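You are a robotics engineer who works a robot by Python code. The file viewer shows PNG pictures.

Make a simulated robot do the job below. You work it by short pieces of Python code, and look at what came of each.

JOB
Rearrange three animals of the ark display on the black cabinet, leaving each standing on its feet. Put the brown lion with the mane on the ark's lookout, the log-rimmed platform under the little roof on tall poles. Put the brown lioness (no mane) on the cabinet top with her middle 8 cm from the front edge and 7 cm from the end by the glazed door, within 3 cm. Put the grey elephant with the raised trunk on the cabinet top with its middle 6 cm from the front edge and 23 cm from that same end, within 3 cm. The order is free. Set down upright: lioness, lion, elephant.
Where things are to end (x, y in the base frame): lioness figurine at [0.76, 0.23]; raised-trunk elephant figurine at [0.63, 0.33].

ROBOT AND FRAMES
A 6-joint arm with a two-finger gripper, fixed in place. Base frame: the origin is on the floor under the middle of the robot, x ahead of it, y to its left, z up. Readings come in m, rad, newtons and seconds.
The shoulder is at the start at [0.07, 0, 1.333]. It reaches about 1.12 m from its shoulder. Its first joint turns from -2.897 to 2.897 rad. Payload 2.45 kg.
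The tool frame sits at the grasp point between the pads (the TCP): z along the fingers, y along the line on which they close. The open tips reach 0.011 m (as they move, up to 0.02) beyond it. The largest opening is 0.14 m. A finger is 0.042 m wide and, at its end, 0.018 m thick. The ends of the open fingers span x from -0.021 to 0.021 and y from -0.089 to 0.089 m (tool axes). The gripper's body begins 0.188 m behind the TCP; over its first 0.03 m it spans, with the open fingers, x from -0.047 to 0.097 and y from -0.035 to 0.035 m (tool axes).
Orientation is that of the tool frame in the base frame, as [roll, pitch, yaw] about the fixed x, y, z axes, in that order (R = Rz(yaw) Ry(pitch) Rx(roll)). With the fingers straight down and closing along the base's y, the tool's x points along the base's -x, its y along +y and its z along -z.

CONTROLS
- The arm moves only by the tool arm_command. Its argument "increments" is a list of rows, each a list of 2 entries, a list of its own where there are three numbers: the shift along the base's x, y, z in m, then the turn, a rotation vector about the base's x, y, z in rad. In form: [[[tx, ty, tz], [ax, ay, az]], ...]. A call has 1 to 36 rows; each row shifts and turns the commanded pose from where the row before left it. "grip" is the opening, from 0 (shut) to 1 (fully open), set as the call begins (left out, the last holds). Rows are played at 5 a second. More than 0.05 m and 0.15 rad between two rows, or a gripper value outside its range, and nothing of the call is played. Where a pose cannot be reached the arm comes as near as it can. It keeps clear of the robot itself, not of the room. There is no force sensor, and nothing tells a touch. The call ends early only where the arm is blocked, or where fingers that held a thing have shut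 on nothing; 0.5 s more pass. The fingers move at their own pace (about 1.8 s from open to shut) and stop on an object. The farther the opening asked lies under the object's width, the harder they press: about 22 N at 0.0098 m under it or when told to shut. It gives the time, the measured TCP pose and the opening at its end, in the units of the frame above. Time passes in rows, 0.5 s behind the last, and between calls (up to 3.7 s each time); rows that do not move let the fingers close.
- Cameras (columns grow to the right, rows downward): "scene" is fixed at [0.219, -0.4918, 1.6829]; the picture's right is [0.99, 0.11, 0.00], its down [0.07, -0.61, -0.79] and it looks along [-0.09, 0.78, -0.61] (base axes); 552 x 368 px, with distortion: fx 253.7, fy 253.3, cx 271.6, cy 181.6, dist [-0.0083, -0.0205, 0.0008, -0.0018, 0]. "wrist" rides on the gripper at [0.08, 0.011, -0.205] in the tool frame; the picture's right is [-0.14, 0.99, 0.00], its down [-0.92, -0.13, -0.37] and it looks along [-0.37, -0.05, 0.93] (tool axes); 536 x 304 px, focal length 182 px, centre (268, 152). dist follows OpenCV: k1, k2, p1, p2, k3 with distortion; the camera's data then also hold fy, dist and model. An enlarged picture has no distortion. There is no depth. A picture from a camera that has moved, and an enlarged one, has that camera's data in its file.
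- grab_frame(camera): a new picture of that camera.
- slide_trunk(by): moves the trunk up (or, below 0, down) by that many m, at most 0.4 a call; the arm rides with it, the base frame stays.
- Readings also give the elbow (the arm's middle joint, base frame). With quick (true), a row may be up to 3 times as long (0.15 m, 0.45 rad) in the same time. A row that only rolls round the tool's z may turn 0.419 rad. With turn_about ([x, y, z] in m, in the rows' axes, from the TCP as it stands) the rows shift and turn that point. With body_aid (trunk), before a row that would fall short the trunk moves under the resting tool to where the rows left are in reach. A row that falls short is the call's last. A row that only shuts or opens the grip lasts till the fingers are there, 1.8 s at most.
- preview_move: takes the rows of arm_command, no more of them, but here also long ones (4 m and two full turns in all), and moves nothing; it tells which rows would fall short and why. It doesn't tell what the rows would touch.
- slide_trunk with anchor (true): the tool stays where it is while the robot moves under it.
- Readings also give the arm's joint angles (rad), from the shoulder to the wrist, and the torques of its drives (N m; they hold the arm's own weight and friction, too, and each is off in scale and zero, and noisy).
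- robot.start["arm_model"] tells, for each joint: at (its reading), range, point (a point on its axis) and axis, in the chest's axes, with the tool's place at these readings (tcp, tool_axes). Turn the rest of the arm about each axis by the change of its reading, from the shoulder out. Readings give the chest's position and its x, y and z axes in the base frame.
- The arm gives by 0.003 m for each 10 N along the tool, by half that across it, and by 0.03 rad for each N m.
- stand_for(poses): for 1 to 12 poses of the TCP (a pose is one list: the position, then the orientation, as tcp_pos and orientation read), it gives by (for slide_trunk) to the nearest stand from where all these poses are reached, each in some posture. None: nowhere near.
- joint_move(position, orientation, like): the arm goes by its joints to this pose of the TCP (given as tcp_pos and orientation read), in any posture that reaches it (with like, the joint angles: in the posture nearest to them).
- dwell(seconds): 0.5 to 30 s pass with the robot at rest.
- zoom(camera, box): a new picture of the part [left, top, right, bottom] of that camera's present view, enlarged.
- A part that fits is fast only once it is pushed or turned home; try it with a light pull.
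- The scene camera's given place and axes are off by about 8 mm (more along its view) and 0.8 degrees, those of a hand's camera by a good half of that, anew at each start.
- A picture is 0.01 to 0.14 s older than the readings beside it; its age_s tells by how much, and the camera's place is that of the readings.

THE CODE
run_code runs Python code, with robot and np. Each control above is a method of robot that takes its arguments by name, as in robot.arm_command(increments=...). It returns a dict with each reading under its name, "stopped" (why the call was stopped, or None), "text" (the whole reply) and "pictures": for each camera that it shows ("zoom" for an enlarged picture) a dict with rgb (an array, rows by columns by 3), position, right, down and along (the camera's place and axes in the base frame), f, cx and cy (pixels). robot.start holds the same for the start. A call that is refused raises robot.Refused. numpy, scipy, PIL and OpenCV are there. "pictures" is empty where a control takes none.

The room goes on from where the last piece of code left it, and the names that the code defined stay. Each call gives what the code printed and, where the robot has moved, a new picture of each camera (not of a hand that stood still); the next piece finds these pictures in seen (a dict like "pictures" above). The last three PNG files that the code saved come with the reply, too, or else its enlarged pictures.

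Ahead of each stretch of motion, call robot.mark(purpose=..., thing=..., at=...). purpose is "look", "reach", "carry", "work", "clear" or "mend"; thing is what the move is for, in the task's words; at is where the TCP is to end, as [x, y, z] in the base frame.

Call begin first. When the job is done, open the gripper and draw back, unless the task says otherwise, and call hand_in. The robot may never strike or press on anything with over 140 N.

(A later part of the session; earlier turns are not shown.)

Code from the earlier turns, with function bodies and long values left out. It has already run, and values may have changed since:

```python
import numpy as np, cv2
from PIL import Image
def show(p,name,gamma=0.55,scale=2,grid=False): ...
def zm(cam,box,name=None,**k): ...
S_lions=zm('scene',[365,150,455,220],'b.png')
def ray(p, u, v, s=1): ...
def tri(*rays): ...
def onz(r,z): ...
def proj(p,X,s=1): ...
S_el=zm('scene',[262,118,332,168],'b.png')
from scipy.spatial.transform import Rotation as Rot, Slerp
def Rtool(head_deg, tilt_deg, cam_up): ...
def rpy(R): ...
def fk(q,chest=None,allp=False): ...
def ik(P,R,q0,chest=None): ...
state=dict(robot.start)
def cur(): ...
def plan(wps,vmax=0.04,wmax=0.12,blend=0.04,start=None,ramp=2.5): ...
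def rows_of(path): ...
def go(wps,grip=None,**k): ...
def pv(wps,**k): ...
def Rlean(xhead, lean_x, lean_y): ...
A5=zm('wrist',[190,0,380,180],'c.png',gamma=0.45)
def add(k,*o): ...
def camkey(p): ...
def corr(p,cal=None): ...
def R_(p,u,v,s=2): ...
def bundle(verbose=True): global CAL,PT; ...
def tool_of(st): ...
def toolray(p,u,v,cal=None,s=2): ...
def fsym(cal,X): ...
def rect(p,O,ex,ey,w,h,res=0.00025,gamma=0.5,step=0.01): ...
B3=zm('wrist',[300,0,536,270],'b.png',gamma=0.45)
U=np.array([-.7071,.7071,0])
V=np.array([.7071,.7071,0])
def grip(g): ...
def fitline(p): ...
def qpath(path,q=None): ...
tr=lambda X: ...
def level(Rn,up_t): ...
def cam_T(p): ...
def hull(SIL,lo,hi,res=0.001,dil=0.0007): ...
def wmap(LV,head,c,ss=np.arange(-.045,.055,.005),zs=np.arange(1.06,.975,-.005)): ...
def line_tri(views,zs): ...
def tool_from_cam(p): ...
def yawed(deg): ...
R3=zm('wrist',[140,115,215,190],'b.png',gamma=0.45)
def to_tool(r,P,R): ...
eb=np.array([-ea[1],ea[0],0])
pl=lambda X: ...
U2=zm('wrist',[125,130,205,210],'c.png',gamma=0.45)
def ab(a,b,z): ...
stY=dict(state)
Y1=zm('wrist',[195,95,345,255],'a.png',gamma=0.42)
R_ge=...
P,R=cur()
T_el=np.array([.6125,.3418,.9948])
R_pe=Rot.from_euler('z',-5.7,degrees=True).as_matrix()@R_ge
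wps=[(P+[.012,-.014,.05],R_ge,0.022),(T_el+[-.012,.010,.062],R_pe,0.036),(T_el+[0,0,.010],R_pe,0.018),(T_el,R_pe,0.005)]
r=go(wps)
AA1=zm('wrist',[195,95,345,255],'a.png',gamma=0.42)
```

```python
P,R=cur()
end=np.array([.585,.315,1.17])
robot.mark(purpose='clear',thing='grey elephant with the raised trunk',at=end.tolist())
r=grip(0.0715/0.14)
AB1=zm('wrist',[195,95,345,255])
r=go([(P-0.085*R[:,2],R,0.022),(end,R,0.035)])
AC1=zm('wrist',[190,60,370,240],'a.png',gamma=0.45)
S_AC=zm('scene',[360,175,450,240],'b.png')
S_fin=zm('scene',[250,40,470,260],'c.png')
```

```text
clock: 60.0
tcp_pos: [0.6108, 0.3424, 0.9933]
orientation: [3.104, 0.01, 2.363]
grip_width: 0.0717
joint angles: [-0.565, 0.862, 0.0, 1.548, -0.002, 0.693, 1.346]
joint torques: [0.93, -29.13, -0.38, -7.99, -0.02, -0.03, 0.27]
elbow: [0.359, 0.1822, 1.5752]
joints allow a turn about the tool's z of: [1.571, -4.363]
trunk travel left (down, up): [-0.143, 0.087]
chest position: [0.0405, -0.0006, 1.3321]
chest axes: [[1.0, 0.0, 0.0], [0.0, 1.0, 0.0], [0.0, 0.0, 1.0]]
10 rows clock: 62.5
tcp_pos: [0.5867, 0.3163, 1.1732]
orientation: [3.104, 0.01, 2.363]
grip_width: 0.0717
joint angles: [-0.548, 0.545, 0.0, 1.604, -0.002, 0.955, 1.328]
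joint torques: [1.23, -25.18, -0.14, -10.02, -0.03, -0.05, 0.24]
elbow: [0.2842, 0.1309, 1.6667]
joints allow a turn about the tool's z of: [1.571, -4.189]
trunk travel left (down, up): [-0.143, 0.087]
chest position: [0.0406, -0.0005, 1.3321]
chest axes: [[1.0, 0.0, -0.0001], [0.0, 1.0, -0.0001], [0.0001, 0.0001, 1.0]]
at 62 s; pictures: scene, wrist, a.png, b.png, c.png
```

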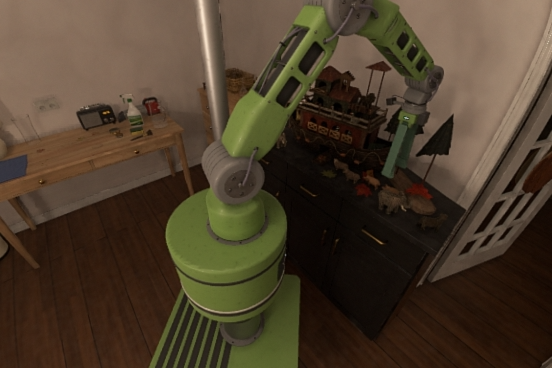

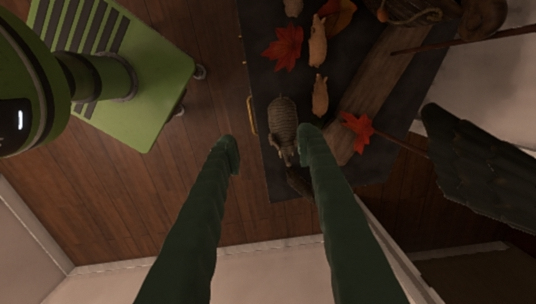

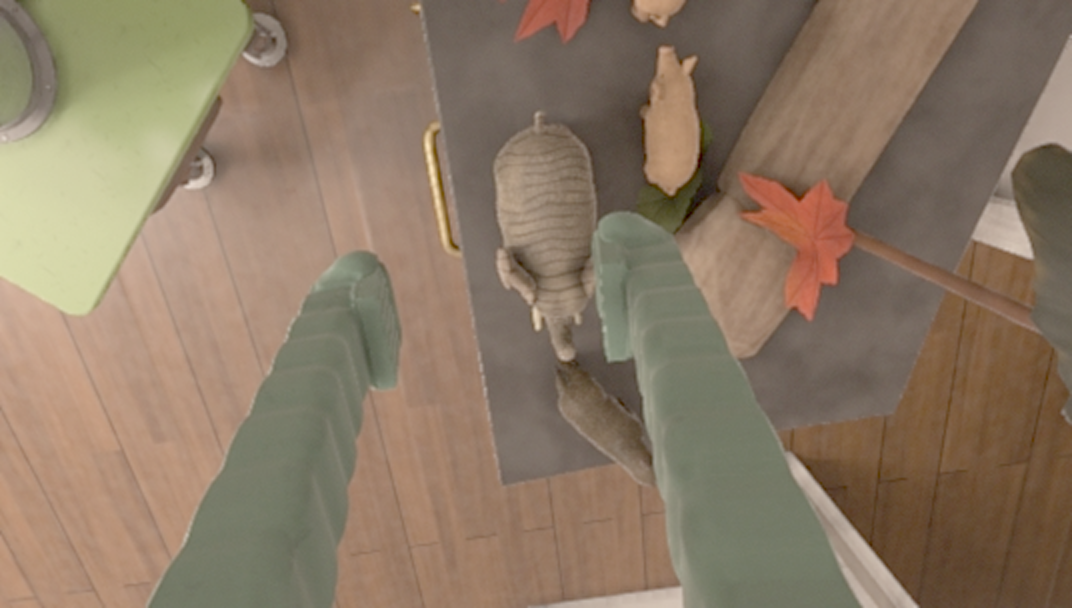

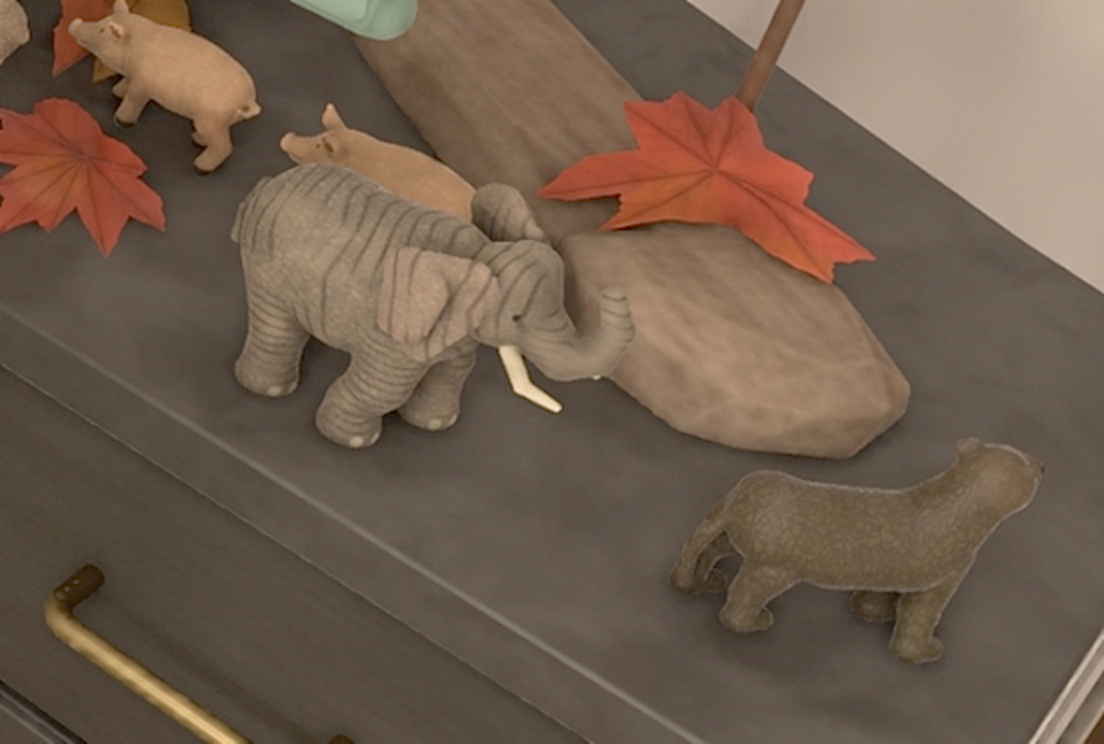

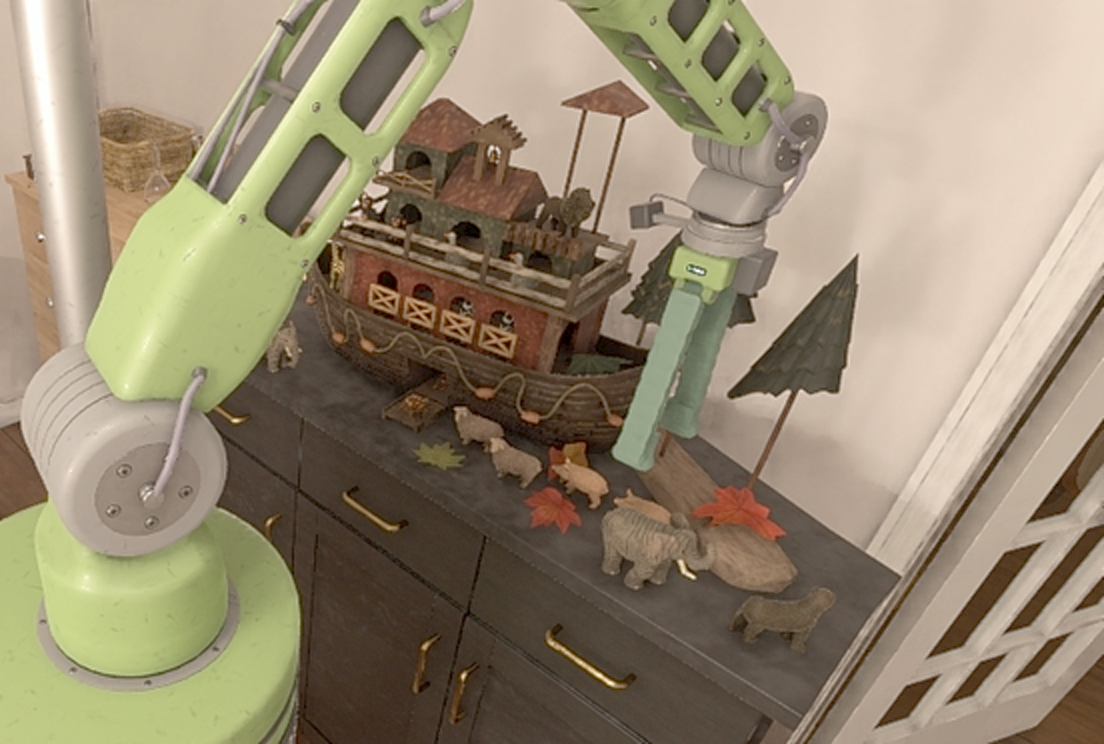

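```python
C=PT['corner'];e=PT['backcorner']-C;e[2]=0;e/=np.linalg.norm(e);nE=np.array([-e[1],e[0],0])
def rep(n,X,t): print(n,X[:2],'front',round((X-C)@V,3),'end',round((X-C)@nE,3),'off',round(np.linalg.norm(X[:2]-t),3))
feet=np.array([onz(R_(S_AC,*uv),.950) for uv in [(703,582),(745,620),(918,648),(875,607)]]);print(feet)
rep('lioness feet',feet.mean(0),[.76,.23])
nose=onz(R_(S_AC,1040,468),1.010);tail=onz(R_(S_AC,685,575),.96);rep('lioness box',(nose+tail)/2,[.76,.23])
tk,e1=tri(R_(S_AC,613,294),R_(AC1,566,354));tl,e2=tri(R_(S_AC,243,215),R_(AC1,540,115));print(tk,tl,e1,e2)
rep('elephant box',(tk+tl)/2,[.63,.33]);rep('elephant body',tl+(tk-tl)*0.4,[.63,.33])
print('pig nose',tri(R_(S_AC,286,142),R_(AC1,666,50))[0],PT['pig2nose'])
```

```text
[[0.7227 0.2448 0.95  ]
 [0.7308 0.2283 0.95  ]
 [0.7844 0.2218 0.95  ]
 [0.7773 0.2395 0.95  ]]
lioness feet [0.7538 0.2336] front 0.081 end 0.07 off 0.007
lioness box [0.7609 0.2438] front 0.093 end 0.072 off 0.014
[0.6719 0.2781 1.0483] [0.5845 0.3726 0.9955] [0.0004864110586211568, 0.00048641105862146534] [0.00027285868951074387, 0.00027285868951088763]
elephant box [0.6282 0.3254] front 0.057 end 0.225 off 0.005
elephant body [0.6194 0.3348] front 0.057 end 0.238 off 0.012
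pig nose [0.6233 0.4469 0.975 ] [0.6233 0.4481 0.9734]
at 62 s; pictures: none, as the robot has not moved
```

Request:
hand_in()

```text
Handed in.
```

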